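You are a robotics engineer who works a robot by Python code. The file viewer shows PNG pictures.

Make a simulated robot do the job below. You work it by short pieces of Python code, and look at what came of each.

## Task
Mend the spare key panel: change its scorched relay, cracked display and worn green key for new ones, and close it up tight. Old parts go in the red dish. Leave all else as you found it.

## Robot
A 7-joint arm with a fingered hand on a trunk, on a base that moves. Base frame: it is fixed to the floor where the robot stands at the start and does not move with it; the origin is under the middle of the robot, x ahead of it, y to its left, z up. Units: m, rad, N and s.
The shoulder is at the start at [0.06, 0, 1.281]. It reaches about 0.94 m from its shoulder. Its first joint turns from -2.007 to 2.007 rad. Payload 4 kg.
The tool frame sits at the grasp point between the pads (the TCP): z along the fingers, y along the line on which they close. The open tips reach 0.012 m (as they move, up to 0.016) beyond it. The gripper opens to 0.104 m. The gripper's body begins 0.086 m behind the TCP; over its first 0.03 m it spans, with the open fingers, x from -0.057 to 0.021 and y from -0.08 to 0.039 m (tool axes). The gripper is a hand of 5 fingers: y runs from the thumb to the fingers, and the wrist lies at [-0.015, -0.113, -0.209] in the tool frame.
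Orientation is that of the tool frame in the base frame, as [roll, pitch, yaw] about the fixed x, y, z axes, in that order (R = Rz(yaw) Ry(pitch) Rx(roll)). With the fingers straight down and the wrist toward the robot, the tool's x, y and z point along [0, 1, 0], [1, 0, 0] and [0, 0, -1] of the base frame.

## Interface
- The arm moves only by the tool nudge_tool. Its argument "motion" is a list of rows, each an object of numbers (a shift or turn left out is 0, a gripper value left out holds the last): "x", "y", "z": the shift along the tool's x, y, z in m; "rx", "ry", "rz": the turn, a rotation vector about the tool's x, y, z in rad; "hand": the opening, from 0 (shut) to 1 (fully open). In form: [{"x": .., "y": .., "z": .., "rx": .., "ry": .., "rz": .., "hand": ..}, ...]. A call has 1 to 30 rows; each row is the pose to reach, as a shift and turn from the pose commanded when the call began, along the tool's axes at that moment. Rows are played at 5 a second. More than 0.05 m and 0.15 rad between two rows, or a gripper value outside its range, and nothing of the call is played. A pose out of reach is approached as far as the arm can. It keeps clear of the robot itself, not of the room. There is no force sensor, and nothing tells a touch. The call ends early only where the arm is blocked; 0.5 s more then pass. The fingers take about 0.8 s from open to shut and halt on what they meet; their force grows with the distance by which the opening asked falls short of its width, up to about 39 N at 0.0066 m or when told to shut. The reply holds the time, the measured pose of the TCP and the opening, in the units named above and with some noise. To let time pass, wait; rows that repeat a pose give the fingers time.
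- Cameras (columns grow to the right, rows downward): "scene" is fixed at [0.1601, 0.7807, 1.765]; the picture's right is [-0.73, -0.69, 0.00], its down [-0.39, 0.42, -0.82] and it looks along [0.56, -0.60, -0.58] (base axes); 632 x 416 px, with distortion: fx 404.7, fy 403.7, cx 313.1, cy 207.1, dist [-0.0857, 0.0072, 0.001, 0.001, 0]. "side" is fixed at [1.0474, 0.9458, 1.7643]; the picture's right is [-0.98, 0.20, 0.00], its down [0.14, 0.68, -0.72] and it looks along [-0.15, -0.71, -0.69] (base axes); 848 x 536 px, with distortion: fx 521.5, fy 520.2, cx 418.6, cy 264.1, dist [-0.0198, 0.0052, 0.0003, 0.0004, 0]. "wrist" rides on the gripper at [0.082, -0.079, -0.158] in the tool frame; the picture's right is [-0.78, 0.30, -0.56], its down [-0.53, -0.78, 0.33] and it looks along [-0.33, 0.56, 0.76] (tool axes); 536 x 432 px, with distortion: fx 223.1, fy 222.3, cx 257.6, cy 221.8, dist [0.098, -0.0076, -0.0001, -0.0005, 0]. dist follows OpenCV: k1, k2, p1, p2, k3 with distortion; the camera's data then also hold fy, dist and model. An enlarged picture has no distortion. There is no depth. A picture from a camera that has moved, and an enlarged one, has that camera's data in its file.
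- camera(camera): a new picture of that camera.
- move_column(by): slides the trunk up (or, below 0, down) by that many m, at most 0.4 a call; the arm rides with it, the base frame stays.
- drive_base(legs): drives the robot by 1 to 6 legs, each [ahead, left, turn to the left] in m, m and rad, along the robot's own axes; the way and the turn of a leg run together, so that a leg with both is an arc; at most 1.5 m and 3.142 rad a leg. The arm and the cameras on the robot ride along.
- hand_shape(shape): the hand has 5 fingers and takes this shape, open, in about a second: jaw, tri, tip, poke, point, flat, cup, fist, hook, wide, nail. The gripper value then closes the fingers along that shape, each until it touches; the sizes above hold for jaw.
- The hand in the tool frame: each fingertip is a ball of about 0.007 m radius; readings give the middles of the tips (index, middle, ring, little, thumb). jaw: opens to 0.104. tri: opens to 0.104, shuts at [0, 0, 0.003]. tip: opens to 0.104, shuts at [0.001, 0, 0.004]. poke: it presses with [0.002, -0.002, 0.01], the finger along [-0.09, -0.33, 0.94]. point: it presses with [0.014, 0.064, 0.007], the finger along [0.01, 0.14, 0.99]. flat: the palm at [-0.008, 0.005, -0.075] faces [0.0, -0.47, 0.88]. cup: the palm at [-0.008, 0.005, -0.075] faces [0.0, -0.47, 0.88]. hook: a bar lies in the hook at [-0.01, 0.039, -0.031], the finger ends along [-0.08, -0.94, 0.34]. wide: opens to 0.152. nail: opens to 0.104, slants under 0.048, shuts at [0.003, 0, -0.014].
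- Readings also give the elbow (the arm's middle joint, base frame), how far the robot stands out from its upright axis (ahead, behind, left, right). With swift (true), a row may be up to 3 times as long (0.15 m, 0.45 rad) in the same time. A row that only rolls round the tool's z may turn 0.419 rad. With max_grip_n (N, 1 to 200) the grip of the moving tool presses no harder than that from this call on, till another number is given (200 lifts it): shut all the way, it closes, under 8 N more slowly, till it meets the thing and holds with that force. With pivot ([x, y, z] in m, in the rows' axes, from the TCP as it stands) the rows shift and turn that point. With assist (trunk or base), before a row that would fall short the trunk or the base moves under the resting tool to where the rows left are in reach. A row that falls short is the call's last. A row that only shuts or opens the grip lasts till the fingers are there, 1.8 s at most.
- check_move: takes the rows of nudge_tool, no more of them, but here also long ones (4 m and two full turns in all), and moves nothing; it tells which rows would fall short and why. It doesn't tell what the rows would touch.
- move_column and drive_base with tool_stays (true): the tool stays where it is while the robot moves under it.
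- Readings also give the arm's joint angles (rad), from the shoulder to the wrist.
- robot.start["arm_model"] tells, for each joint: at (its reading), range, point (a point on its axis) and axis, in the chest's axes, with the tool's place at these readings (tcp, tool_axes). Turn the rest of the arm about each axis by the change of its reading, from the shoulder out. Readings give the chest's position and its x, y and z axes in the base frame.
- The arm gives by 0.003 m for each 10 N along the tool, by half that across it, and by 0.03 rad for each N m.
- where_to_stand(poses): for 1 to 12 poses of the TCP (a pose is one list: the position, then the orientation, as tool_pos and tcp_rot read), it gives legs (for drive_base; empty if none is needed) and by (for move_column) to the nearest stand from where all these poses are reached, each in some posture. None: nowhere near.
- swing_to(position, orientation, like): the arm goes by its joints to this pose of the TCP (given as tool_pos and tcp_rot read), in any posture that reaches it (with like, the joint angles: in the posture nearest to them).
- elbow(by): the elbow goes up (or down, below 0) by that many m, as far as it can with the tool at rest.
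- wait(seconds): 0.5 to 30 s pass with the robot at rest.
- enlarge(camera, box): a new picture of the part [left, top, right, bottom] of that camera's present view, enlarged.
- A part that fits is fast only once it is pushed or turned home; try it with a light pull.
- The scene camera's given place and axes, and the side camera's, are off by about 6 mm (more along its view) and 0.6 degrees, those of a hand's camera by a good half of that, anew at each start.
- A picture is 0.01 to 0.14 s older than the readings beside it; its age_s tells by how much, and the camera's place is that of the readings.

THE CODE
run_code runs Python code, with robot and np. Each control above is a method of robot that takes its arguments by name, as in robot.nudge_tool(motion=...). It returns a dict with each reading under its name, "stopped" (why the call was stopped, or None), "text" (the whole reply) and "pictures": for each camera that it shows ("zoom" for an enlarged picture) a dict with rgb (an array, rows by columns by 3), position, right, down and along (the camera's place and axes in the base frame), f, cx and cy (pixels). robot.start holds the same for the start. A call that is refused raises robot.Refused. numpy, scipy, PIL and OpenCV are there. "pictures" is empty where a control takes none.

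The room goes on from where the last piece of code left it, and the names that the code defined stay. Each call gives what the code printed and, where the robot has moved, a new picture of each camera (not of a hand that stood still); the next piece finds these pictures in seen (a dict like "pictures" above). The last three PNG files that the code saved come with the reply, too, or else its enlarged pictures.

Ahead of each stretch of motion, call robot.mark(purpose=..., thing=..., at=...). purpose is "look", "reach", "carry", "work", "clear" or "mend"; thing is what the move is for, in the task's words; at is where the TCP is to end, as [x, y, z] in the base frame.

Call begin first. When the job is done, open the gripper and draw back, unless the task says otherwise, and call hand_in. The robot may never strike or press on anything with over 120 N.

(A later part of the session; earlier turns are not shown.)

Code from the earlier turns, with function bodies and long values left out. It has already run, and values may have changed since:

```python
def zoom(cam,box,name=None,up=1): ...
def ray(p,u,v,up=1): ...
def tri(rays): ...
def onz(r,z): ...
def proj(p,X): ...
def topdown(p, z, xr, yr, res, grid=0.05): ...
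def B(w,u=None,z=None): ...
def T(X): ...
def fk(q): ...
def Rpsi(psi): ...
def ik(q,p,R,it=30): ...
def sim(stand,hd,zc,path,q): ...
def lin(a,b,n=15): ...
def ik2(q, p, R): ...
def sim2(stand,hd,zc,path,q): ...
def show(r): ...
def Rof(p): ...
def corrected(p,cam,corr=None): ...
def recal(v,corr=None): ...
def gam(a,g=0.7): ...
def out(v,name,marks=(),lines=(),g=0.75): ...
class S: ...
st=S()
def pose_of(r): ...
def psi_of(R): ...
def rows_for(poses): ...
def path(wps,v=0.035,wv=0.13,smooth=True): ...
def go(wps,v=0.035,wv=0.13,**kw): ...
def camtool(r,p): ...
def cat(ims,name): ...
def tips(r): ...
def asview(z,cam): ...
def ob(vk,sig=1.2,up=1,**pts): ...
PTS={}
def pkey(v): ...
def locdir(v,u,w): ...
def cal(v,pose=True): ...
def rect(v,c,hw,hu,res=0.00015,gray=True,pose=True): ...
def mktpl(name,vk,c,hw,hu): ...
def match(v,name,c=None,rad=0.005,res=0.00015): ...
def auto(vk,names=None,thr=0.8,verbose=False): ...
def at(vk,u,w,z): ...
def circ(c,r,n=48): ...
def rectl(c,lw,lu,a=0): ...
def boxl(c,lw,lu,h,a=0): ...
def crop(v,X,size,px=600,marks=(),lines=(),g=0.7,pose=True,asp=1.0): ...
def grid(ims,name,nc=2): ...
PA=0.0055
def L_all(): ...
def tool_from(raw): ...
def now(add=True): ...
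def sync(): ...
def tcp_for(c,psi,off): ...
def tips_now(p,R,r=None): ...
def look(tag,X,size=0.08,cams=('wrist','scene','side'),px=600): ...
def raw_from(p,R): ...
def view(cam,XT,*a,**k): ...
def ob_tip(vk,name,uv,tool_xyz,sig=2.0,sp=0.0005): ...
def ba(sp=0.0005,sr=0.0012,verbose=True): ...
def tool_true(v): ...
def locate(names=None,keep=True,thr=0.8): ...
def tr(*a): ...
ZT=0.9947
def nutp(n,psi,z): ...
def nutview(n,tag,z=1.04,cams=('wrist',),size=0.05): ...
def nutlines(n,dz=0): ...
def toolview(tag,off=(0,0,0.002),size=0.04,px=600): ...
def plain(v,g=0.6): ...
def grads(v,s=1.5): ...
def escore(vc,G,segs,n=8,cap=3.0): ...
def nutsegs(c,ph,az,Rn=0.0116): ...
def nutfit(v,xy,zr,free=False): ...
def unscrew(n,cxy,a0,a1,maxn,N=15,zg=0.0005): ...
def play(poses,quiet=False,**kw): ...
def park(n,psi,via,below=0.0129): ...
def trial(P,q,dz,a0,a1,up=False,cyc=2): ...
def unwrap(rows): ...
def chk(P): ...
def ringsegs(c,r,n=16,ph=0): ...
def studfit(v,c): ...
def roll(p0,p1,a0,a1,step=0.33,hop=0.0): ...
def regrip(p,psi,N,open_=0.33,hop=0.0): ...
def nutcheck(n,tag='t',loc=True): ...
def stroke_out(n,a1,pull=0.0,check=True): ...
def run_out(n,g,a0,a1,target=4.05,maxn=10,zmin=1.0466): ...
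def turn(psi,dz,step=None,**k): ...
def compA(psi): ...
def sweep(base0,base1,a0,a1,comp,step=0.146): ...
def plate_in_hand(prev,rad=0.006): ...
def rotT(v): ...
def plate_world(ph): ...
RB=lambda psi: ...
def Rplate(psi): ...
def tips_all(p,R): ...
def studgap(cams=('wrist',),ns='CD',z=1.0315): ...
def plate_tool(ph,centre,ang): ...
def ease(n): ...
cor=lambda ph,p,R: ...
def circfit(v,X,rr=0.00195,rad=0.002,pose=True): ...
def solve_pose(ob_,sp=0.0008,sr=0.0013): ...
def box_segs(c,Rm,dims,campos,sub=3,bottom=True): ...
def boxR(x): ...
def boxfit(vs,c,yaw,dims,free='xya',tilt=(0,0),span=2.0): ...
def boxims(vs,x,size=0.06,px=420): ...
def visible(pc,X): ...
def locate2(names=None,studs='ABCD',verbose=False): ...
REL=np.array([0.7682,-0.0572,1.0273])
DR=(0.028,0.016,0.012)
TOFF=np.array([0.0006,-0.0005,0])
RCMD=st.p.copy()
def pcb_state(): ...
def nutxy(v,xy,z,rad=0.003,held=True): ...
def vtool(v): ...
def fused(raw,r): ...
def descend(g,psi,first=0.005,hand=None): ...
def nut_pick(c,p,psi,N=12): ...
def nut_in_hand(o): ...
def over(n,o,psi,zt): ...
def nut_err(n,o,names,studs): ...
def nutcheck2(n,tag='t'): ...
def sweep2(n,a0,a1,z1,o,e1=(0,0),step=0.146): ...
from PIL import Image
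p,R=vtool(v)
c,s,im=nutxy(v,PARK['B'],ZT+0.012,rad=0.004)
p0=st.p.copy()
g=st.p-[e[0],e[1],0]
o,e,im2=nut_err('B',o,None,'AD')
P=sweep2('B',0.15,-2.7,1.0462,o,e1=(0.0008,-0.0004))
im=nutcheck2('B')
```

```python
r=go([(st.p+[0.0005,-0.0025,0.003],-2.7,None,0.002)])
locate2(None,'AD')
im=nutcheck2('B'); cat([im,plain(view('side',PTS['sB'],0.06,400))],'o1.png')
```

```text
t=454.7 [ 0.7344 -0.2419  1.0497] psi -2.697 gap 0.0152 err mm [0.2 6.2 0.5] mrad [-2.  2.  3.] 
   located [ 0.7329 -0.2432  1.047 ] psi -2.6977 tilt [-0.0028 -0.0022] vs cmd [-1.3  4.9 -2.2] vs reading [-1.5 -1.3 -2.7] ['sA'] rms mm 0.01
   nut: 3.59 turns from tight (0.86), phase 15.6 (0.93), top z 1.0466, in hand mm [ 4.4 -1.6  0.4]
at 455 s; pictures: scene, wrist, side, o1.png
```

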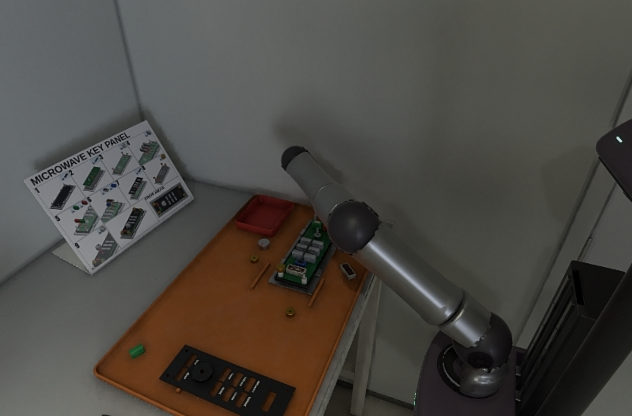

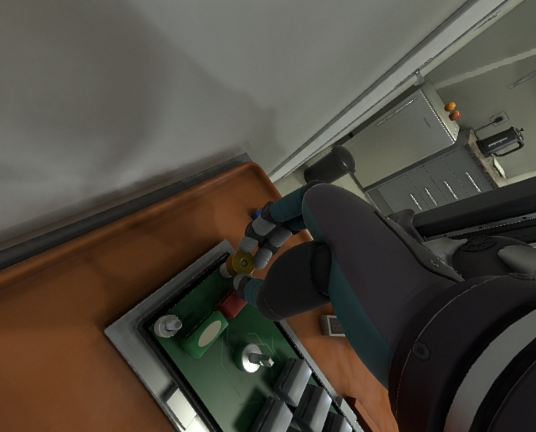

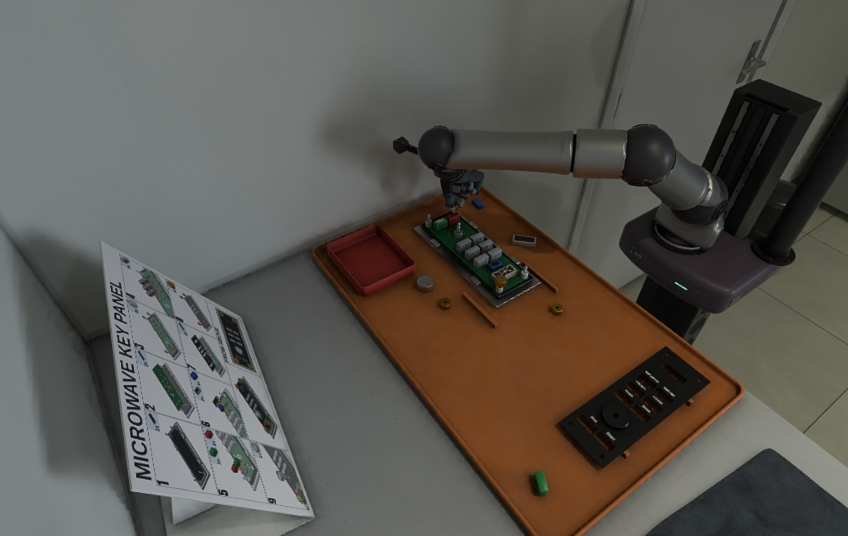

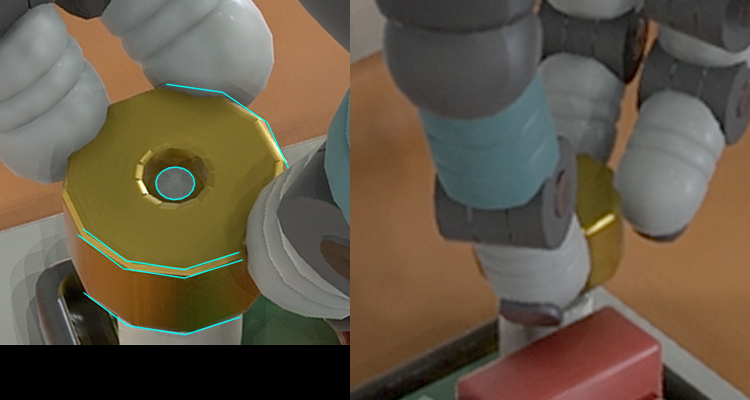

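```python
print(r['text'][:900])
print({k:v for k,v in r.items() if k not in('pictures','text')}.keys())
print('elbow T',T(np.array(r['elbow'])))
z=robot.enlarge(camera='side',box=[370,90,740,280])['pictures']['zoom']; Image.fromarray(gam(z['rgb'],0.7)).save('o1.png')
z=robot.enlarge(camera='scene',box=[260,120,520,330])['pictures']['zoom']; Image.fromarray(gam(z['rgb'],0.7)).save('o2.png')
```

```text
clock: 454.7
tool_pos: [0.7717, 0.0485, 1.0497]
tcp_rot: [3.139, -0.001, -0.745]
finger_gap: 0.0152
shape: tri
fingertips: [[0.008, 0.0152, 0.0027], [-0.0084, 0.0089, 0.0031], [-0.0249, -0.0035, -0.066], [-0.0369, -0.0042, -0.0713], [-0.0017, -0.0158, 0.0015]]
joint angles: [-0.012, 0.932, -1.002, 1.08, 0.129, 1.665, 1.868]
elbow: [0.5242, 0.2911, 1.2942]
joints allow a turn about the tool's z of: [0.524, -4.538]
trunk travel left (down, up): [-0.665, 0.325]
robot x, y, heading: [0.2076, 0.1582, 0.379]
stands out: [0.645, 0.276, 0.276, 0.352]
chest position: [0.2088, 0.1631, 1.0855]
chest axes: [[0.9281, 0.3724, -0.0017], [-0.3724, 0.9281, -0.0015], [0.0011, 0.002, 1.0]]
dict_keys(['stopped', 'clock', 'tool_pos', 'tcp_rot', 'finger_gap', 'shape', 'fingertips', 'joint angles', 'elbow', "joints allow a turn about the tool's z of", 'trunk travel left (down, up)', 'robot x, y, heading', 'stands out', 'chest position', 'chest axes'])
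elbow T [0.5949 0.0753 1.2942]
at 455 s; pictures: o1.png, o2.png
```

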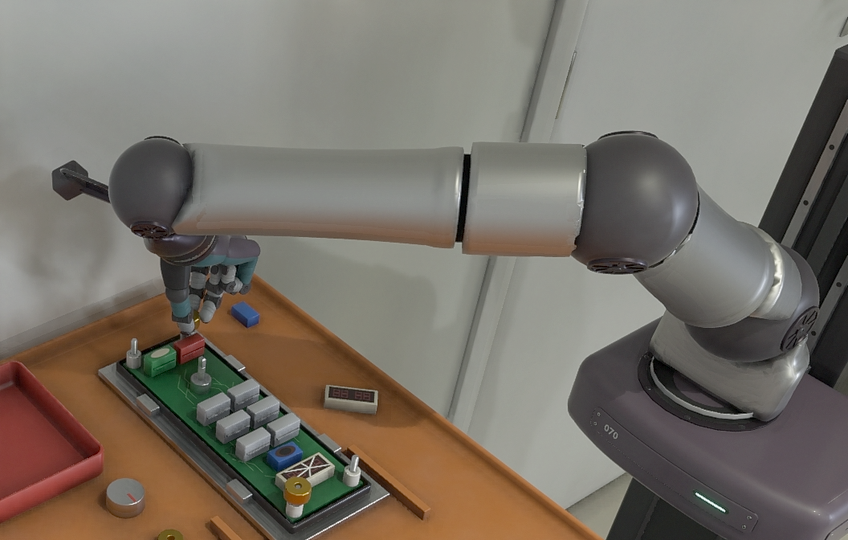

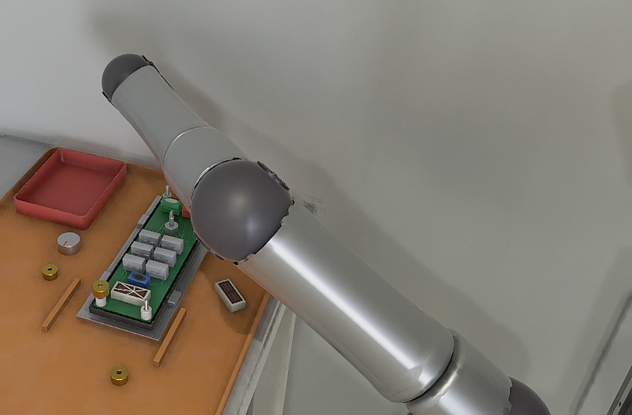

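```python
X=[0.742,-0.24,1.04]
cat([plain(view('wrist',X,0.07,700)),plain(view('side',X,0.07,700))],'o1.png')
print(tips_all(*st.loc))
```

```text
[[ 0.7226 -0.257   1.0444]
 [ 0.7212 -0.2395  1.0439]
 [ 0.7255 -0.2191  1.113 ]
 [ 0.721  -0.208   1.1183]
 [ 0.7464 -0.2349  1.0455]]
at 455 s; pictures: o1.png
```

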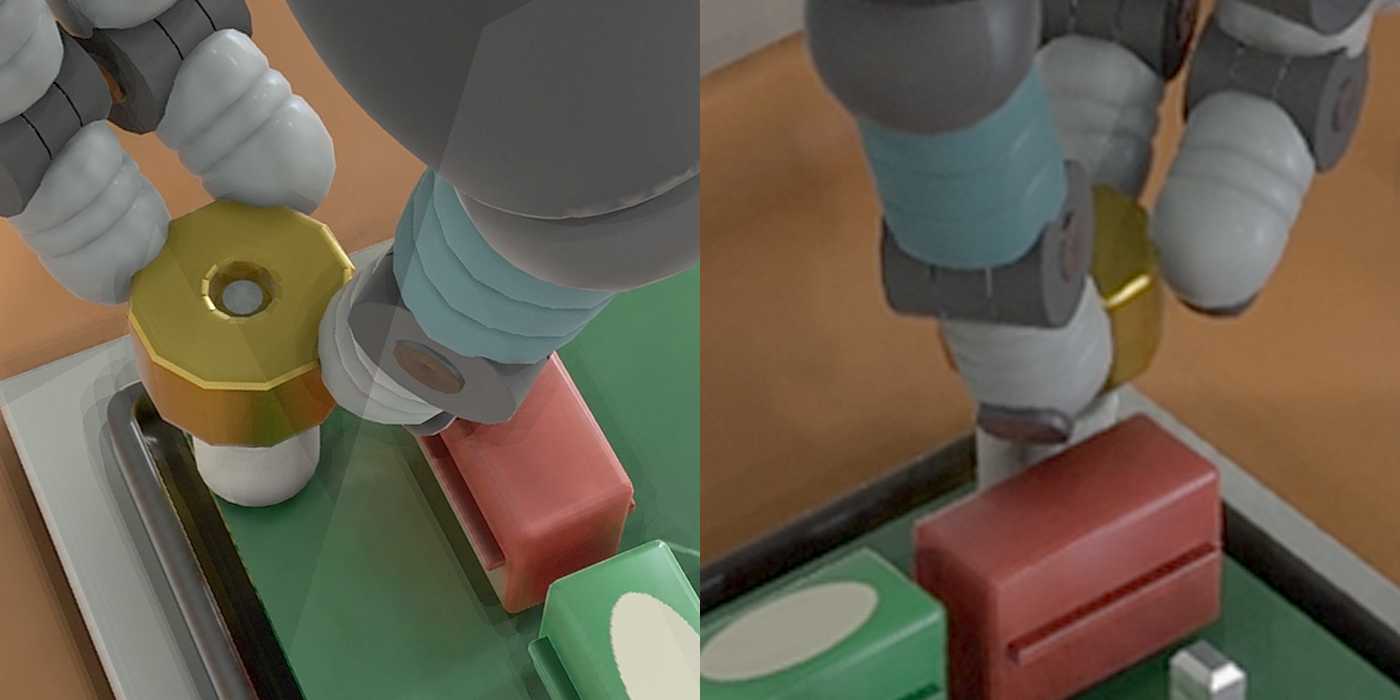

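```python
print(RCMD,TOFF,REL,DR)
robot.mark(purpose='clear',thing='thumb nut',at=B([0.735,-0.245,1.075]).tolist())
p0=st.p.copy()
play([(p0+[0,0.002,0],st.R,0.36)],quiet=True)
robot.mark(purpose='reach',thing='scorched relay',at=B(RCMD).tolist())
wps=[(p0+[0,0.002,0.018],-2.7,None,0.012),([0.74,-0.22,1.085],-2.35),(np.array([RCMD[0],RCMD[1],1.07]),PA)]
print(chk(path(wps,wv=0.145)))
r=go(wps,wv=0.145); st.psi=PA
r=robot.hand_shape(shape='tip'); st.hand=1.0; st.last=r
r=go([(RCMD+[0,0,0.016],PA,0.40,0.012)])
locate2(None,'AD')
vs=look('r0',REL,0.07); x=boxfit(vs,REL,PA,DR,'xya'); cat(boxims(vs,x),'o1.png'); print(tips_all(*st.loc))
```

```text
[ 0.7691 -0.0578  1.0277] [ 0.0006 -0.0005  0.    ] [ 0.7682 -0.0572  1.0273] (0.028, 0.016, 0.012)
every row is in reach
t=461.9 [ 0.7685 -0.0584  1.0698] psi 0.003 gap 0.0374 err mm [-0.6 -0.5 -0.2] mrad [ 4.  4. -2.] 
t=464.1 [ 0.7689 -0.0577  1.0454] psi 0.003 gap 0.0511 err mm [-0.3  0.1  1.7] mrad [ 4.  4. -2.] 
   located [ 0.7685 -0.0579  1.0441] psi 0.0024 tilt [-0.0043  0.0014] vs cmd [-0.6 -0.1  0.4] vs reading [-0.4 -0.2 -1.3] ['q2', 'q5', 'Tcr', 'sD'] rms mm 0.26
   box top [ 0.7685 -0.0572  1.0273] tilt [0. 0.] yaw -0.0579 dims [28. 16. 12.] score 2.61
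[[ 0.7995 -0.058   1.0406]
 [ 0.7648 -0.0678  1.0912]
 [ 0.7622 -0.0828  1.1001]
 [ 0.7608 -0.0943  1.1065]
 [ 0.7355 -0.0575  1.0417]]
at 464 s; pictures: scene, wrist, side, o1.png
```

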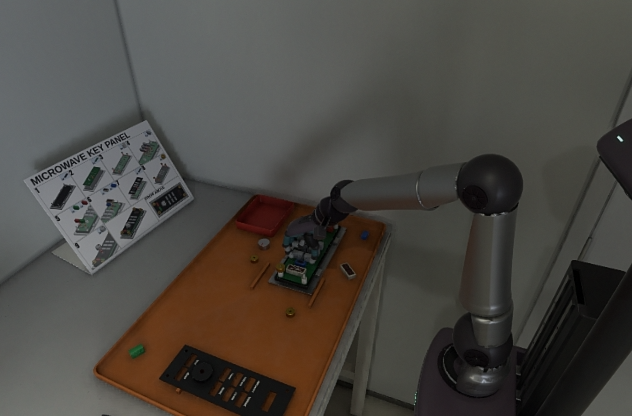

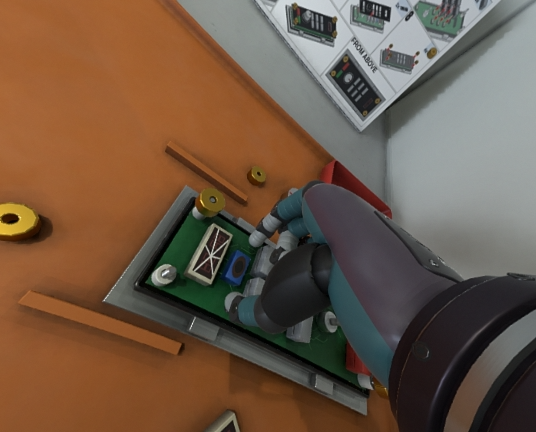

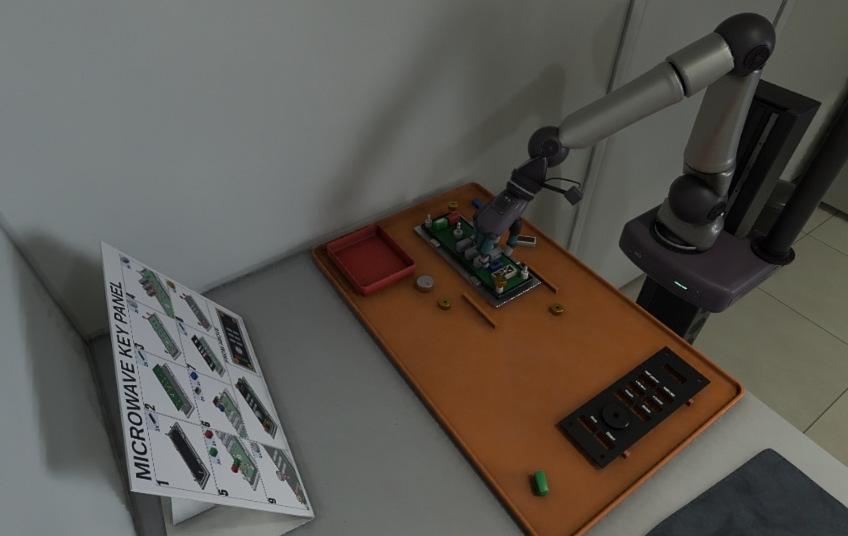

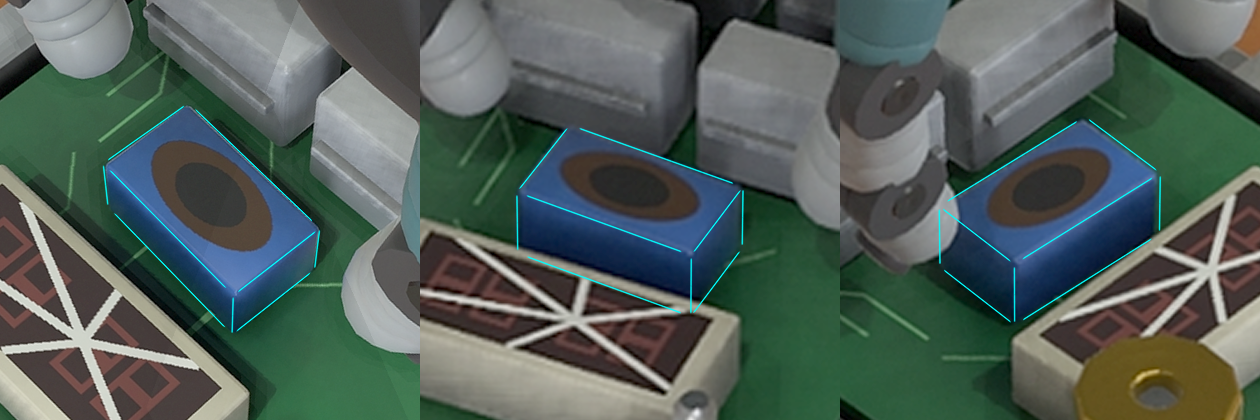

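```python
g=np.array([0.7693,-0.0577,1.0272])
descend(g,PA,hand=0.34)
r=play([(st.p,st.R,0.0)],max_grip_n=28)
locate2(None,'AD')
robot.mark(purpose='work',thing='scorched relay',at=B(g+[0,0,0.012]).tolist())
r=go([(g+[0,0,0.011],PA,None,0.0015)])
p,R=vtool(toolview('t'))
vs=look('r1',REL+[0,0,0.005],0.09)
grid([crop(v,REL+[0,0,0.003],0.08,450) for v in vs]+pcb_state(),'o1.png',3); print(p, r['fingertips'])
```

```text
t=466.7 [ 0.7699 -0.0572  1.0277] psi 0.003 gap 0.0217 err mm [0.6 0.5 0.5] mrad [ 4.  4. -2.] 
   located [ 0.7693 -0.0575  1.0266] psi 0.0023 tilt [-0.0045  0.0018] vs cmd [ 0.   0.2 -0.6] vs reading [-0.6 -0.3 -1.1] ['q2', 'Tcr', 'sD'] rms mm 0.24
t=468.7 [ 0.7699 -0.0576  1.0365] psi 0.003 gap 0.0216 err mm [ 0.6  0.1 -1.7] mrad [ 4.  6. -2.] 
[ 0.7696 -0.0577  1.0353] [[0.0, 0.0175, 0.0039], [-0.0096, -0.0026, -0.0597], [-0.0249, -0.0045, -0.0652], [-0.0367, -0.0059, -0.0712], [0.0, -0.0192, 0.0016]]
at 469 s; pictures: scene, wrist, side, o1.png
```

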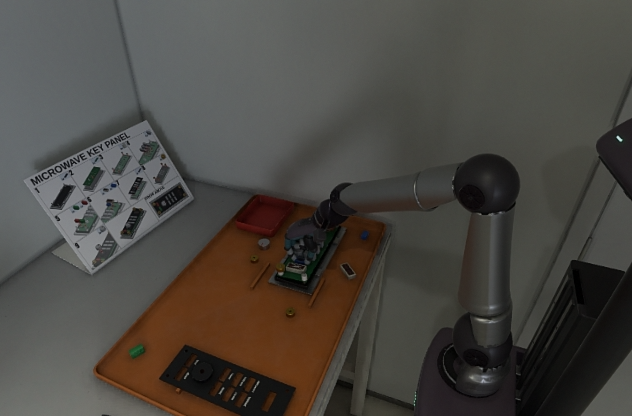

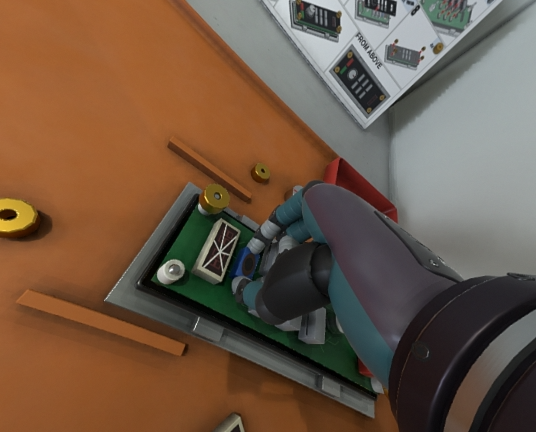

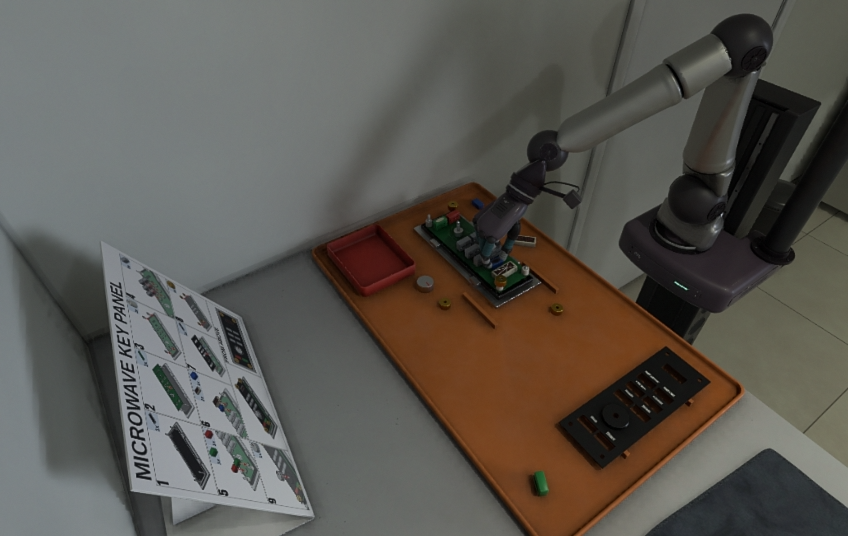

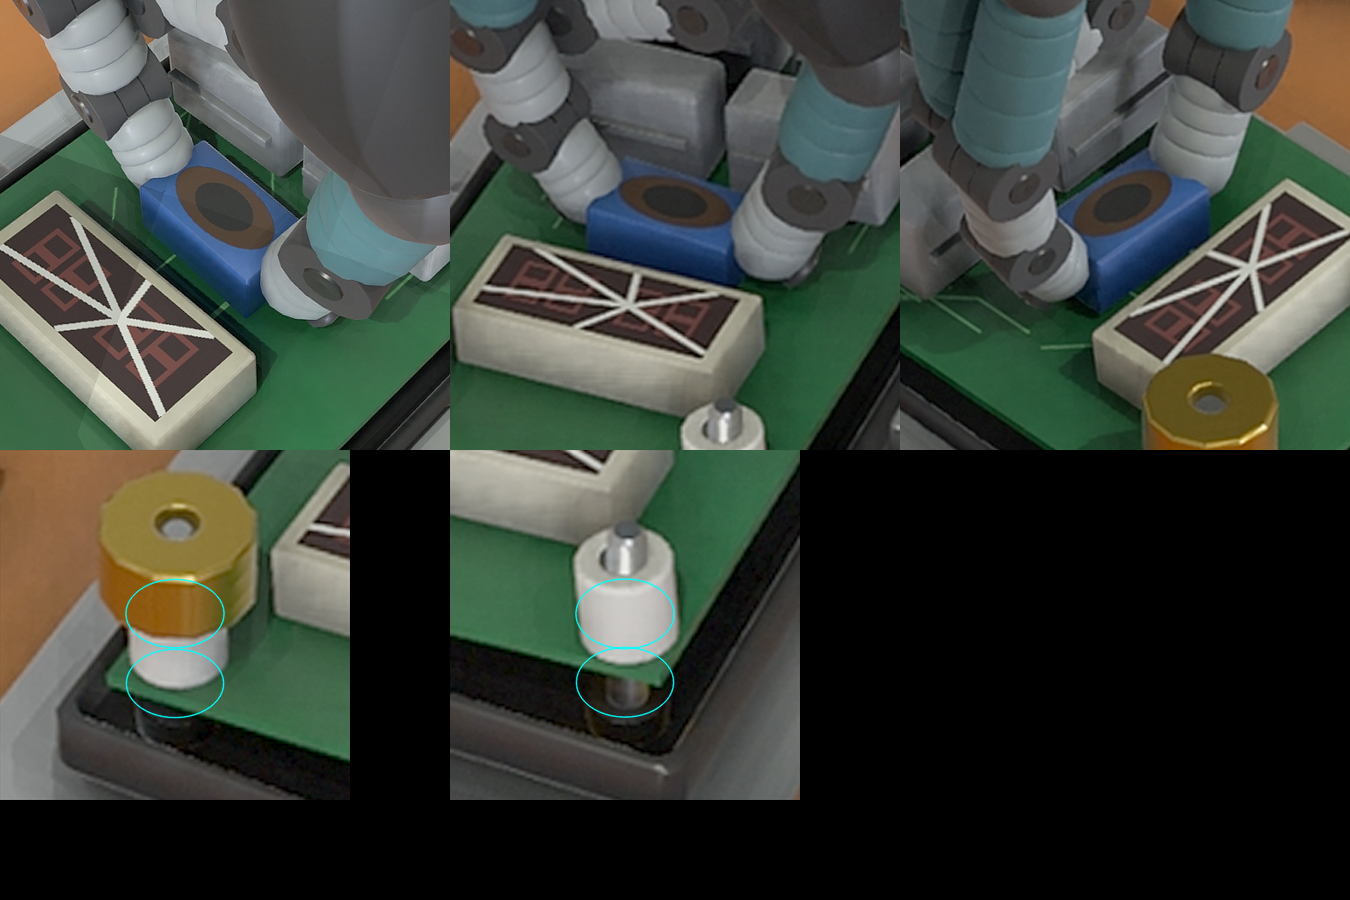

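```python
r=go([(g+[0,0,0.017],PA,None,0.001)])
p,R=vtool(toolview('t'))
vs=look('r1',REL+[0,0,0.007],0.09)
grid([crop(v,REL+[0,0,0.005],0.08,450) for v in vs]+pcb_state(),'o1.png',3); print(p, r['fingertips'])
```

```text
t=470.2 [ 0.7705 -0.0569  1.0447] psi 0.003 gap 0.0213 err mm [1.2 0.8 0.5] mrad [ 4.  4. -2.] 
[ 0.7689 -0.0576  1.0421] [[-0.0011, 0.0177, 0.003], [-0.0096, -0.0026, -0.0597], [-0.0249, -0.0045, -0.0652], [-0.0367, -0.0059, -0.0712], [-0.0006, -0.0194, 0.0027]]
at 470 s; pictures: scene, wrist, side, o1.png
```

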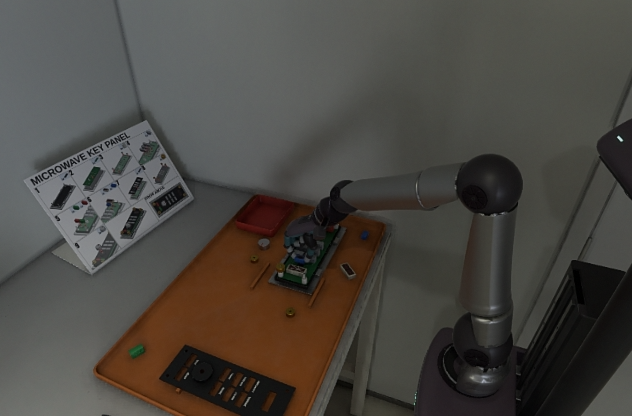

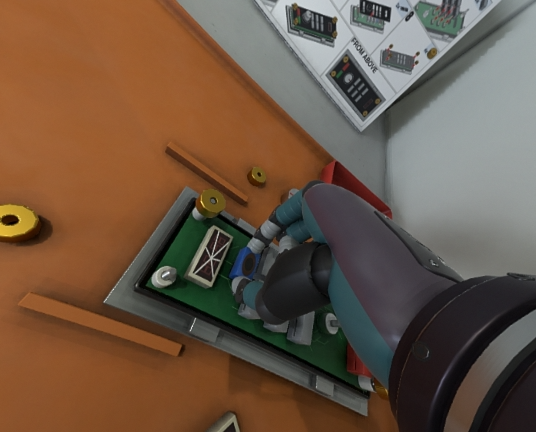

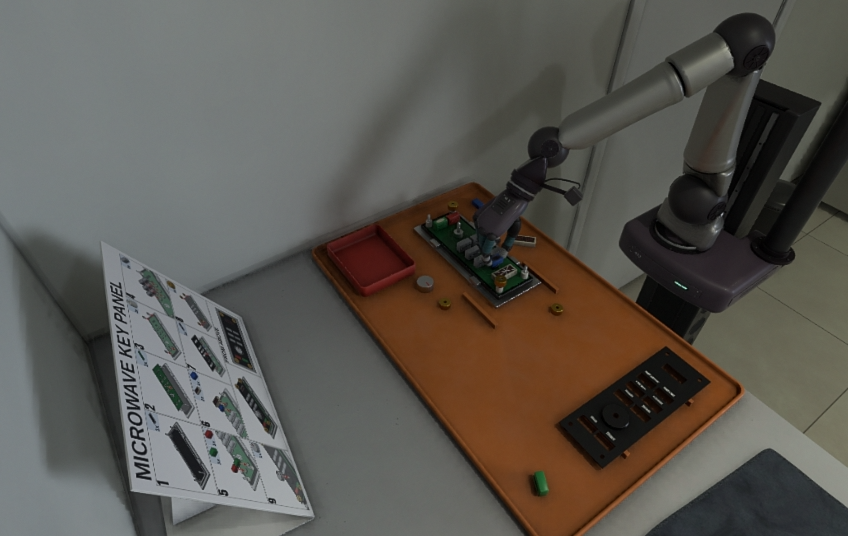

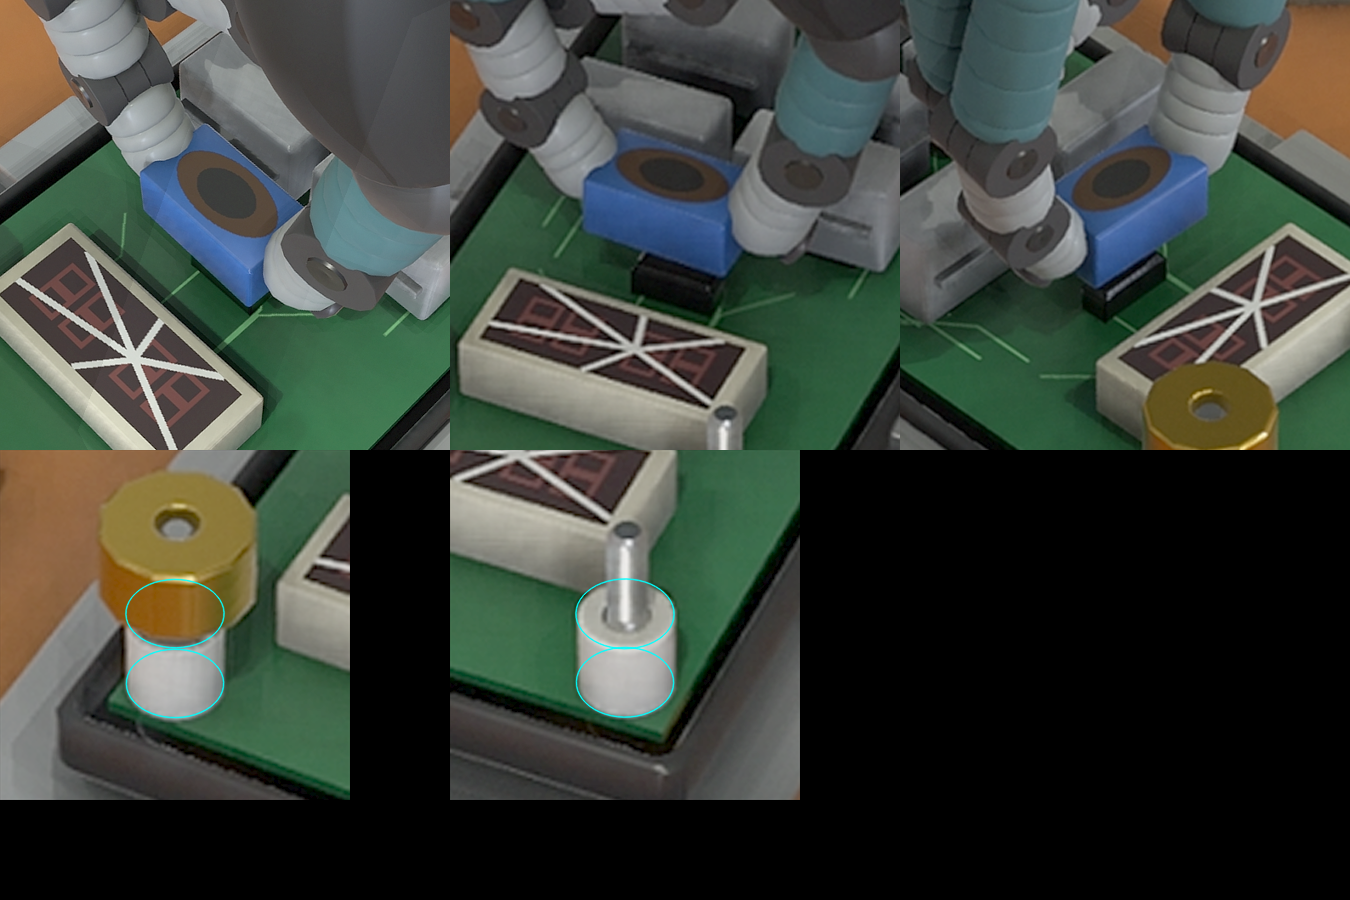

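```python
X=[0.945,-0.25,1.0]
L=[rectl(np.array([0.945,-0.25,ZT+0.003]),0.10,0.10,0.0)]
mk=[[0.92,-0.255,ZT+0.003],[0.945,-0.215,ZT+0.003],[0.97,-0.255,ZT+0.003]]
cat([crop(view(c,X,0.26,700),X,0.25,600,lines=L,marks=mk) for c in ('scene','side')],'o1.png')
for m in mk:
    print(chk(path([(st.p+[0,0,0.04],PA),([m[0],m[1],1.075],-0.3),([m[0],m[1],1.012],-0.3)])))
```

```text
every row is in reach
every row is in reach
every row is in reach
at 470 s; pictures: scene, wrist, side, o1.png
```

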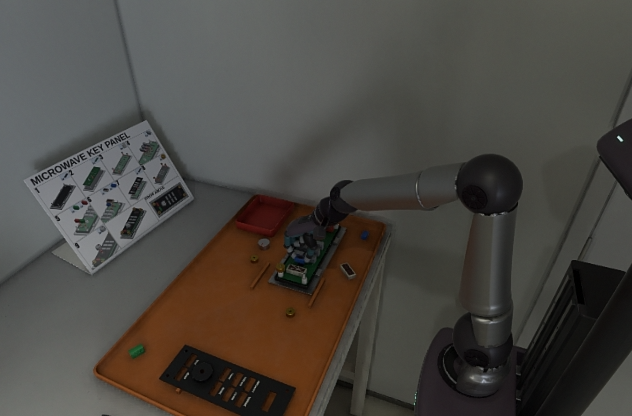

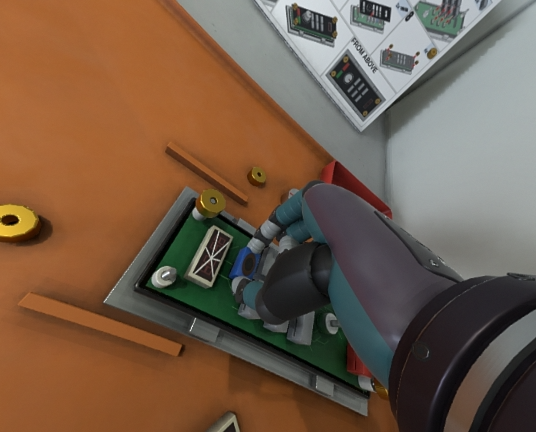

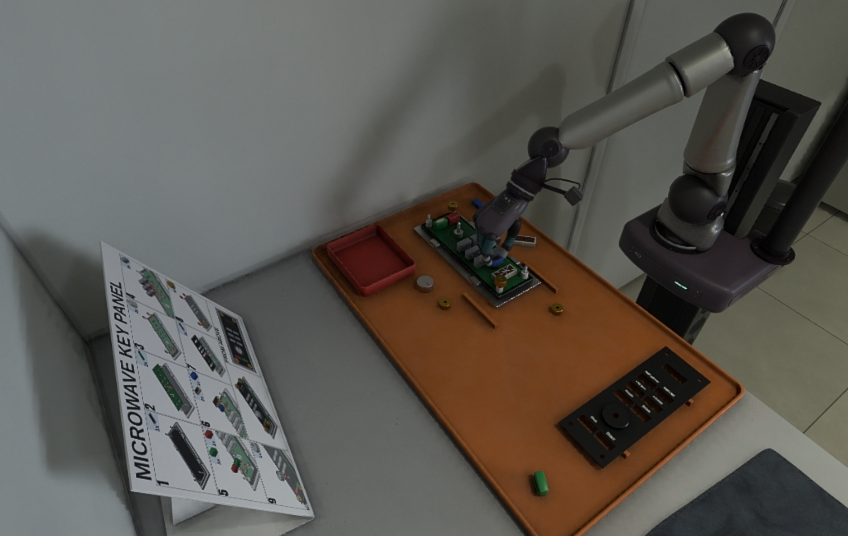

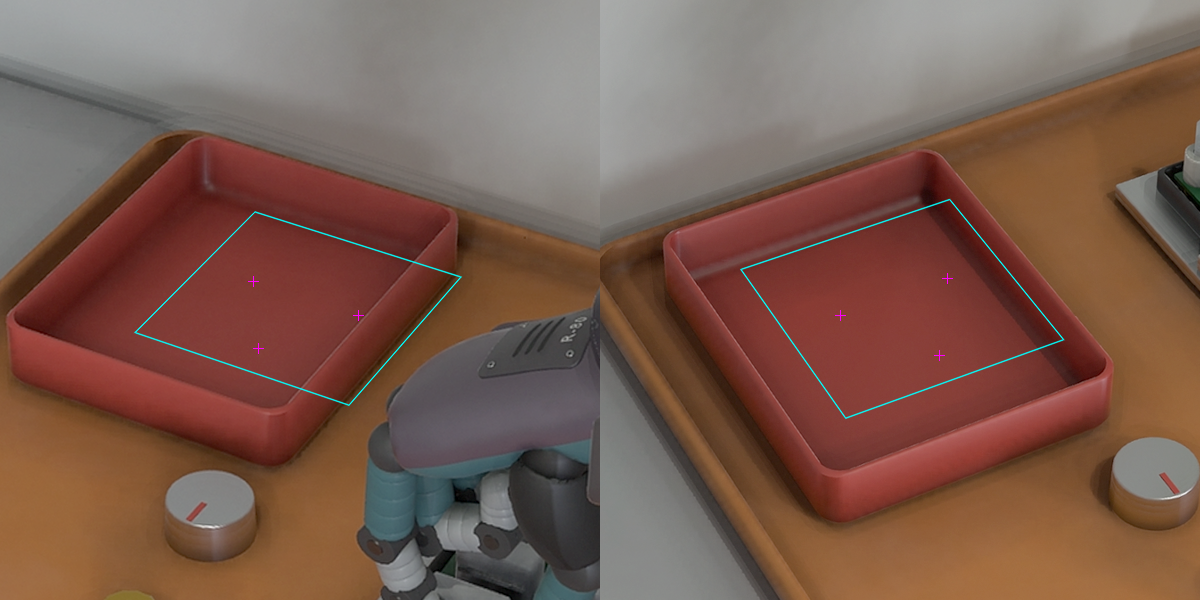

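```python
def to_dish(thing,xy,zrel,psi,open_,lift=0.035,psi0=None):
    p0=st.p.copy(); g=np.array([*xy,zrel]); a0=st.psi
    robot.mark(purpose='carry',thing=thing,at=B(g).tolist())
    up=np.array([p0[0],p0[1],1.075]); top=np.array([*xy,1.065]); d=top-up
    wps=[(p0+[0,0,0.012],a0,None,0.012),(up+d*0.08,a0+(psi-a0)*0.05,None,0.025),(top-d*0.06,psi),(g+[0,0,0.02],psi,None,0.025),(g+[0,0,0.004],psi,None,0.01),(g,psi,None,0.004)]
    print(chk(path(wps,wv=0.145))); r=go(wps,wv=0.145); st.psi=psi
    return r
r=to_dish('scorched relay',(0.955,-0.26),1.0125,-0.15,0.36)
X=st.p-[0,0,0.008]
cat([crop(view(c,X,0.12,500),X,0.1,450) for c in ('wrist','scene','side')],'o1.png')
```

```text
every row is in reach
t=474.2 [ 0.9549 -0.2607  1.0118] psi -0.147 gap 0.0213 err mm [-0.1 -0.7 -0.7] mrad [ 1. -2.  3.]
at 474 s; pictures: scene, wrist, side, o1.png
```

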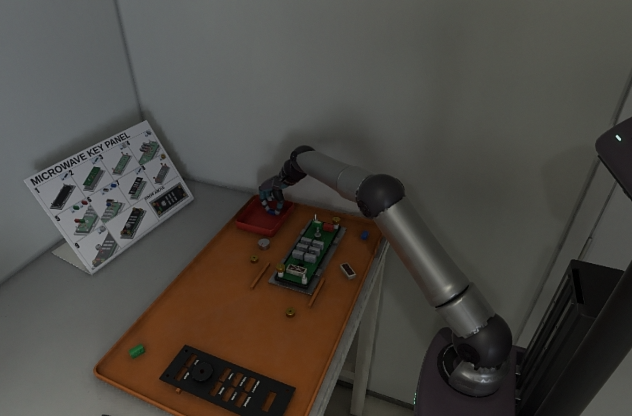

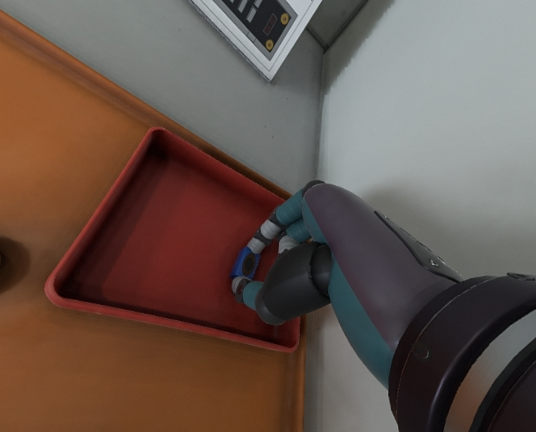

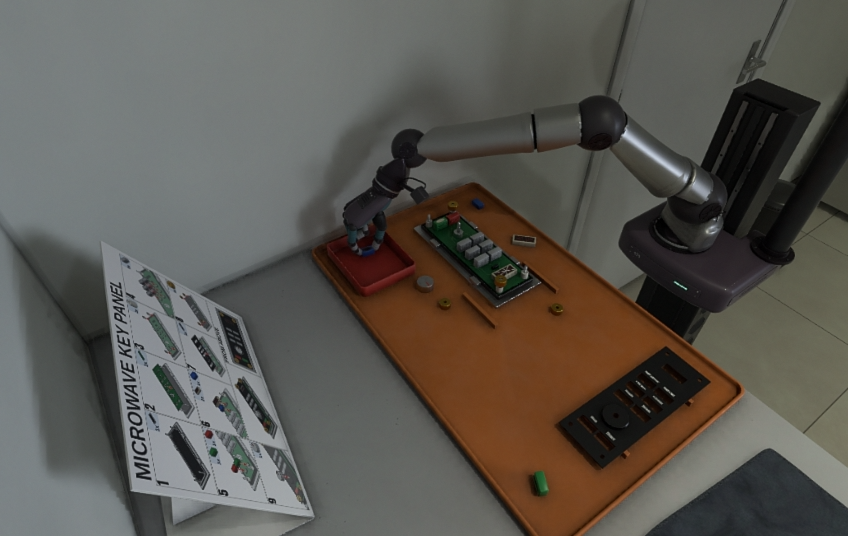

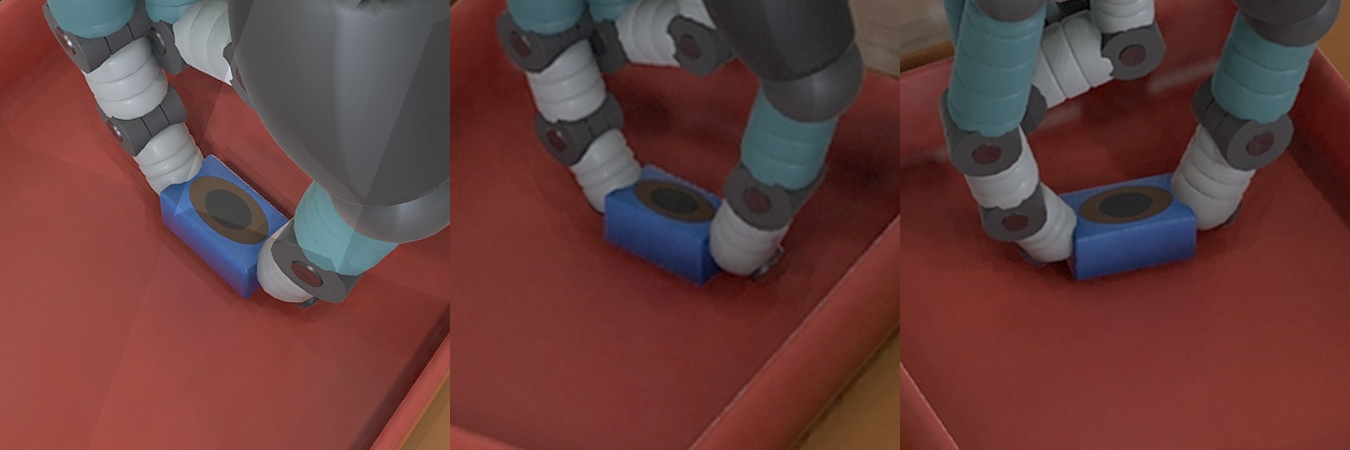

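```python
X=np.array([0.7682,-0.0572,1.0213])
vs=look('h0',X,0.05,cams=('scene','side'))
x=boxfit(vs,X,PA,(0.018,0.006,0.006),'xyzd'); 
ims=[crop(v,X-[0,0,0.003],0.035,450,g=0.45) for v in vs]+[crop(v,X-[0,0,0.003],0.035,450,g=0.45,lines=list(box_segs(x[:3],boxR(x[3:6]),x[6:],T(v['position'])))) for v in vs]
X=np.array([0.649,-0.261,ZT+0.012])
vs=look('nr',X,0.06,cams=('scene','side'))
xr=boxfit(vs,X,np.pi/2,DR,'xya',span=5); ims+=boxims(vs,xr,0.05,450)
grid(ims,'o1.png',2)
```

```text
box top [ 0.7677 -0.0578  1.0202] tilt [0. 0.] yaw 0.0055 dims [15.8  5.7  6. ] score 1.46
   box top [ 0.6489 -0.2619  1.0067] tilt [0. 0.] yaw 1.5698 dims [28. 16. 12.] score 1.24
at 474 s; pictures: o1.png
```

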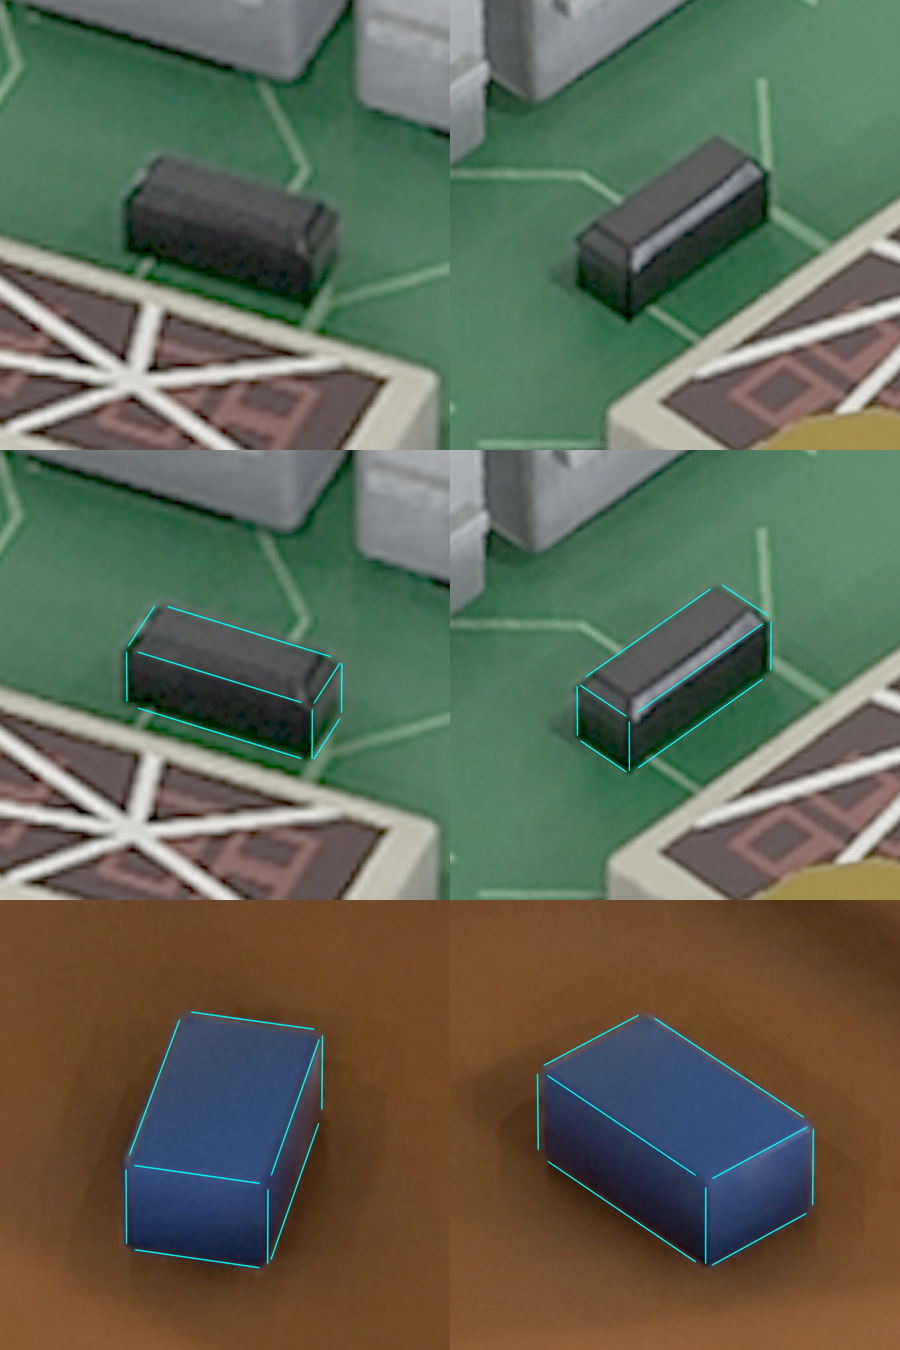

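```python
robot.mark(purpose='clear',thing='scorched relay',at=B(st.p+[0,0,0.04]).tolist())
p0=st.p.copy(); a0=st.psi
play([(p0-[0,0,0.001],st.R,0.30)],quiet=True)
NR=xr[:3].copy(); a1=xr[5]-np.pi
G=np.array([NR[0],NR[1],ZT+0.0122])-T(Rpsi(a1)@np.array([0,-0.0009,0]))
robot.mark(purpose='reach',thing='new relay',at=B(G).tolist())
wps=[(p0+[0,0,0.02],a0,0.32,0.015),([0.93,-0.25,1.075],a0-0.13,None,0.03),([0.67,-0.255,1.075],a1+0.15,0.33),(G+[0,0,0.035],a1,None,0.025),(G+[0,0,0.014],a1,None,0.015)]
print(chk(path(wps,wv=0.145))); r=go(wps,wv=0.145); st.psi=a1
v=view('wrist',NR,0.06,600); p,R=vtool(v); x=boxfit([v],NR,xr[5],DR,'xya',span=3); print(p,psi_of(R)); print(tips_all(p,R))
cat(boxims([v],x,0.06,500)+[plain(view('side',NR,0.1,500)),plain(view('side',[0.955,-0.25,1.0],0.16,500))],'o1.png')
```

```text
every row is in reach
t=479.7 [ 0.6489 -0.2629  1.0219] psi -1.571 gap 0.035 err mm [-0.1 -0.1  1. ] mrad [-1. -1.  1.] 
   box top [ 0.6496 -0.2613  1.0067] tilt [0. 0.] yaw 1.5702 dims [28. 16. 12.] score 0.93
[ 0.6485 -0.2658  1.02  ] -1.5714994471375179
[[ 0.6486 -0.2897  1.0158]
 [ 0.6411 -0.2619  1.0671]
 [ 0.6239 -0.2596  1.0746]
 [ 0.6118 -0.2579  1.0821]
 [ 0.649  -0.2412  1.0165]]
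at 480 s; pictures: scene, wrist, side, o1.png
```

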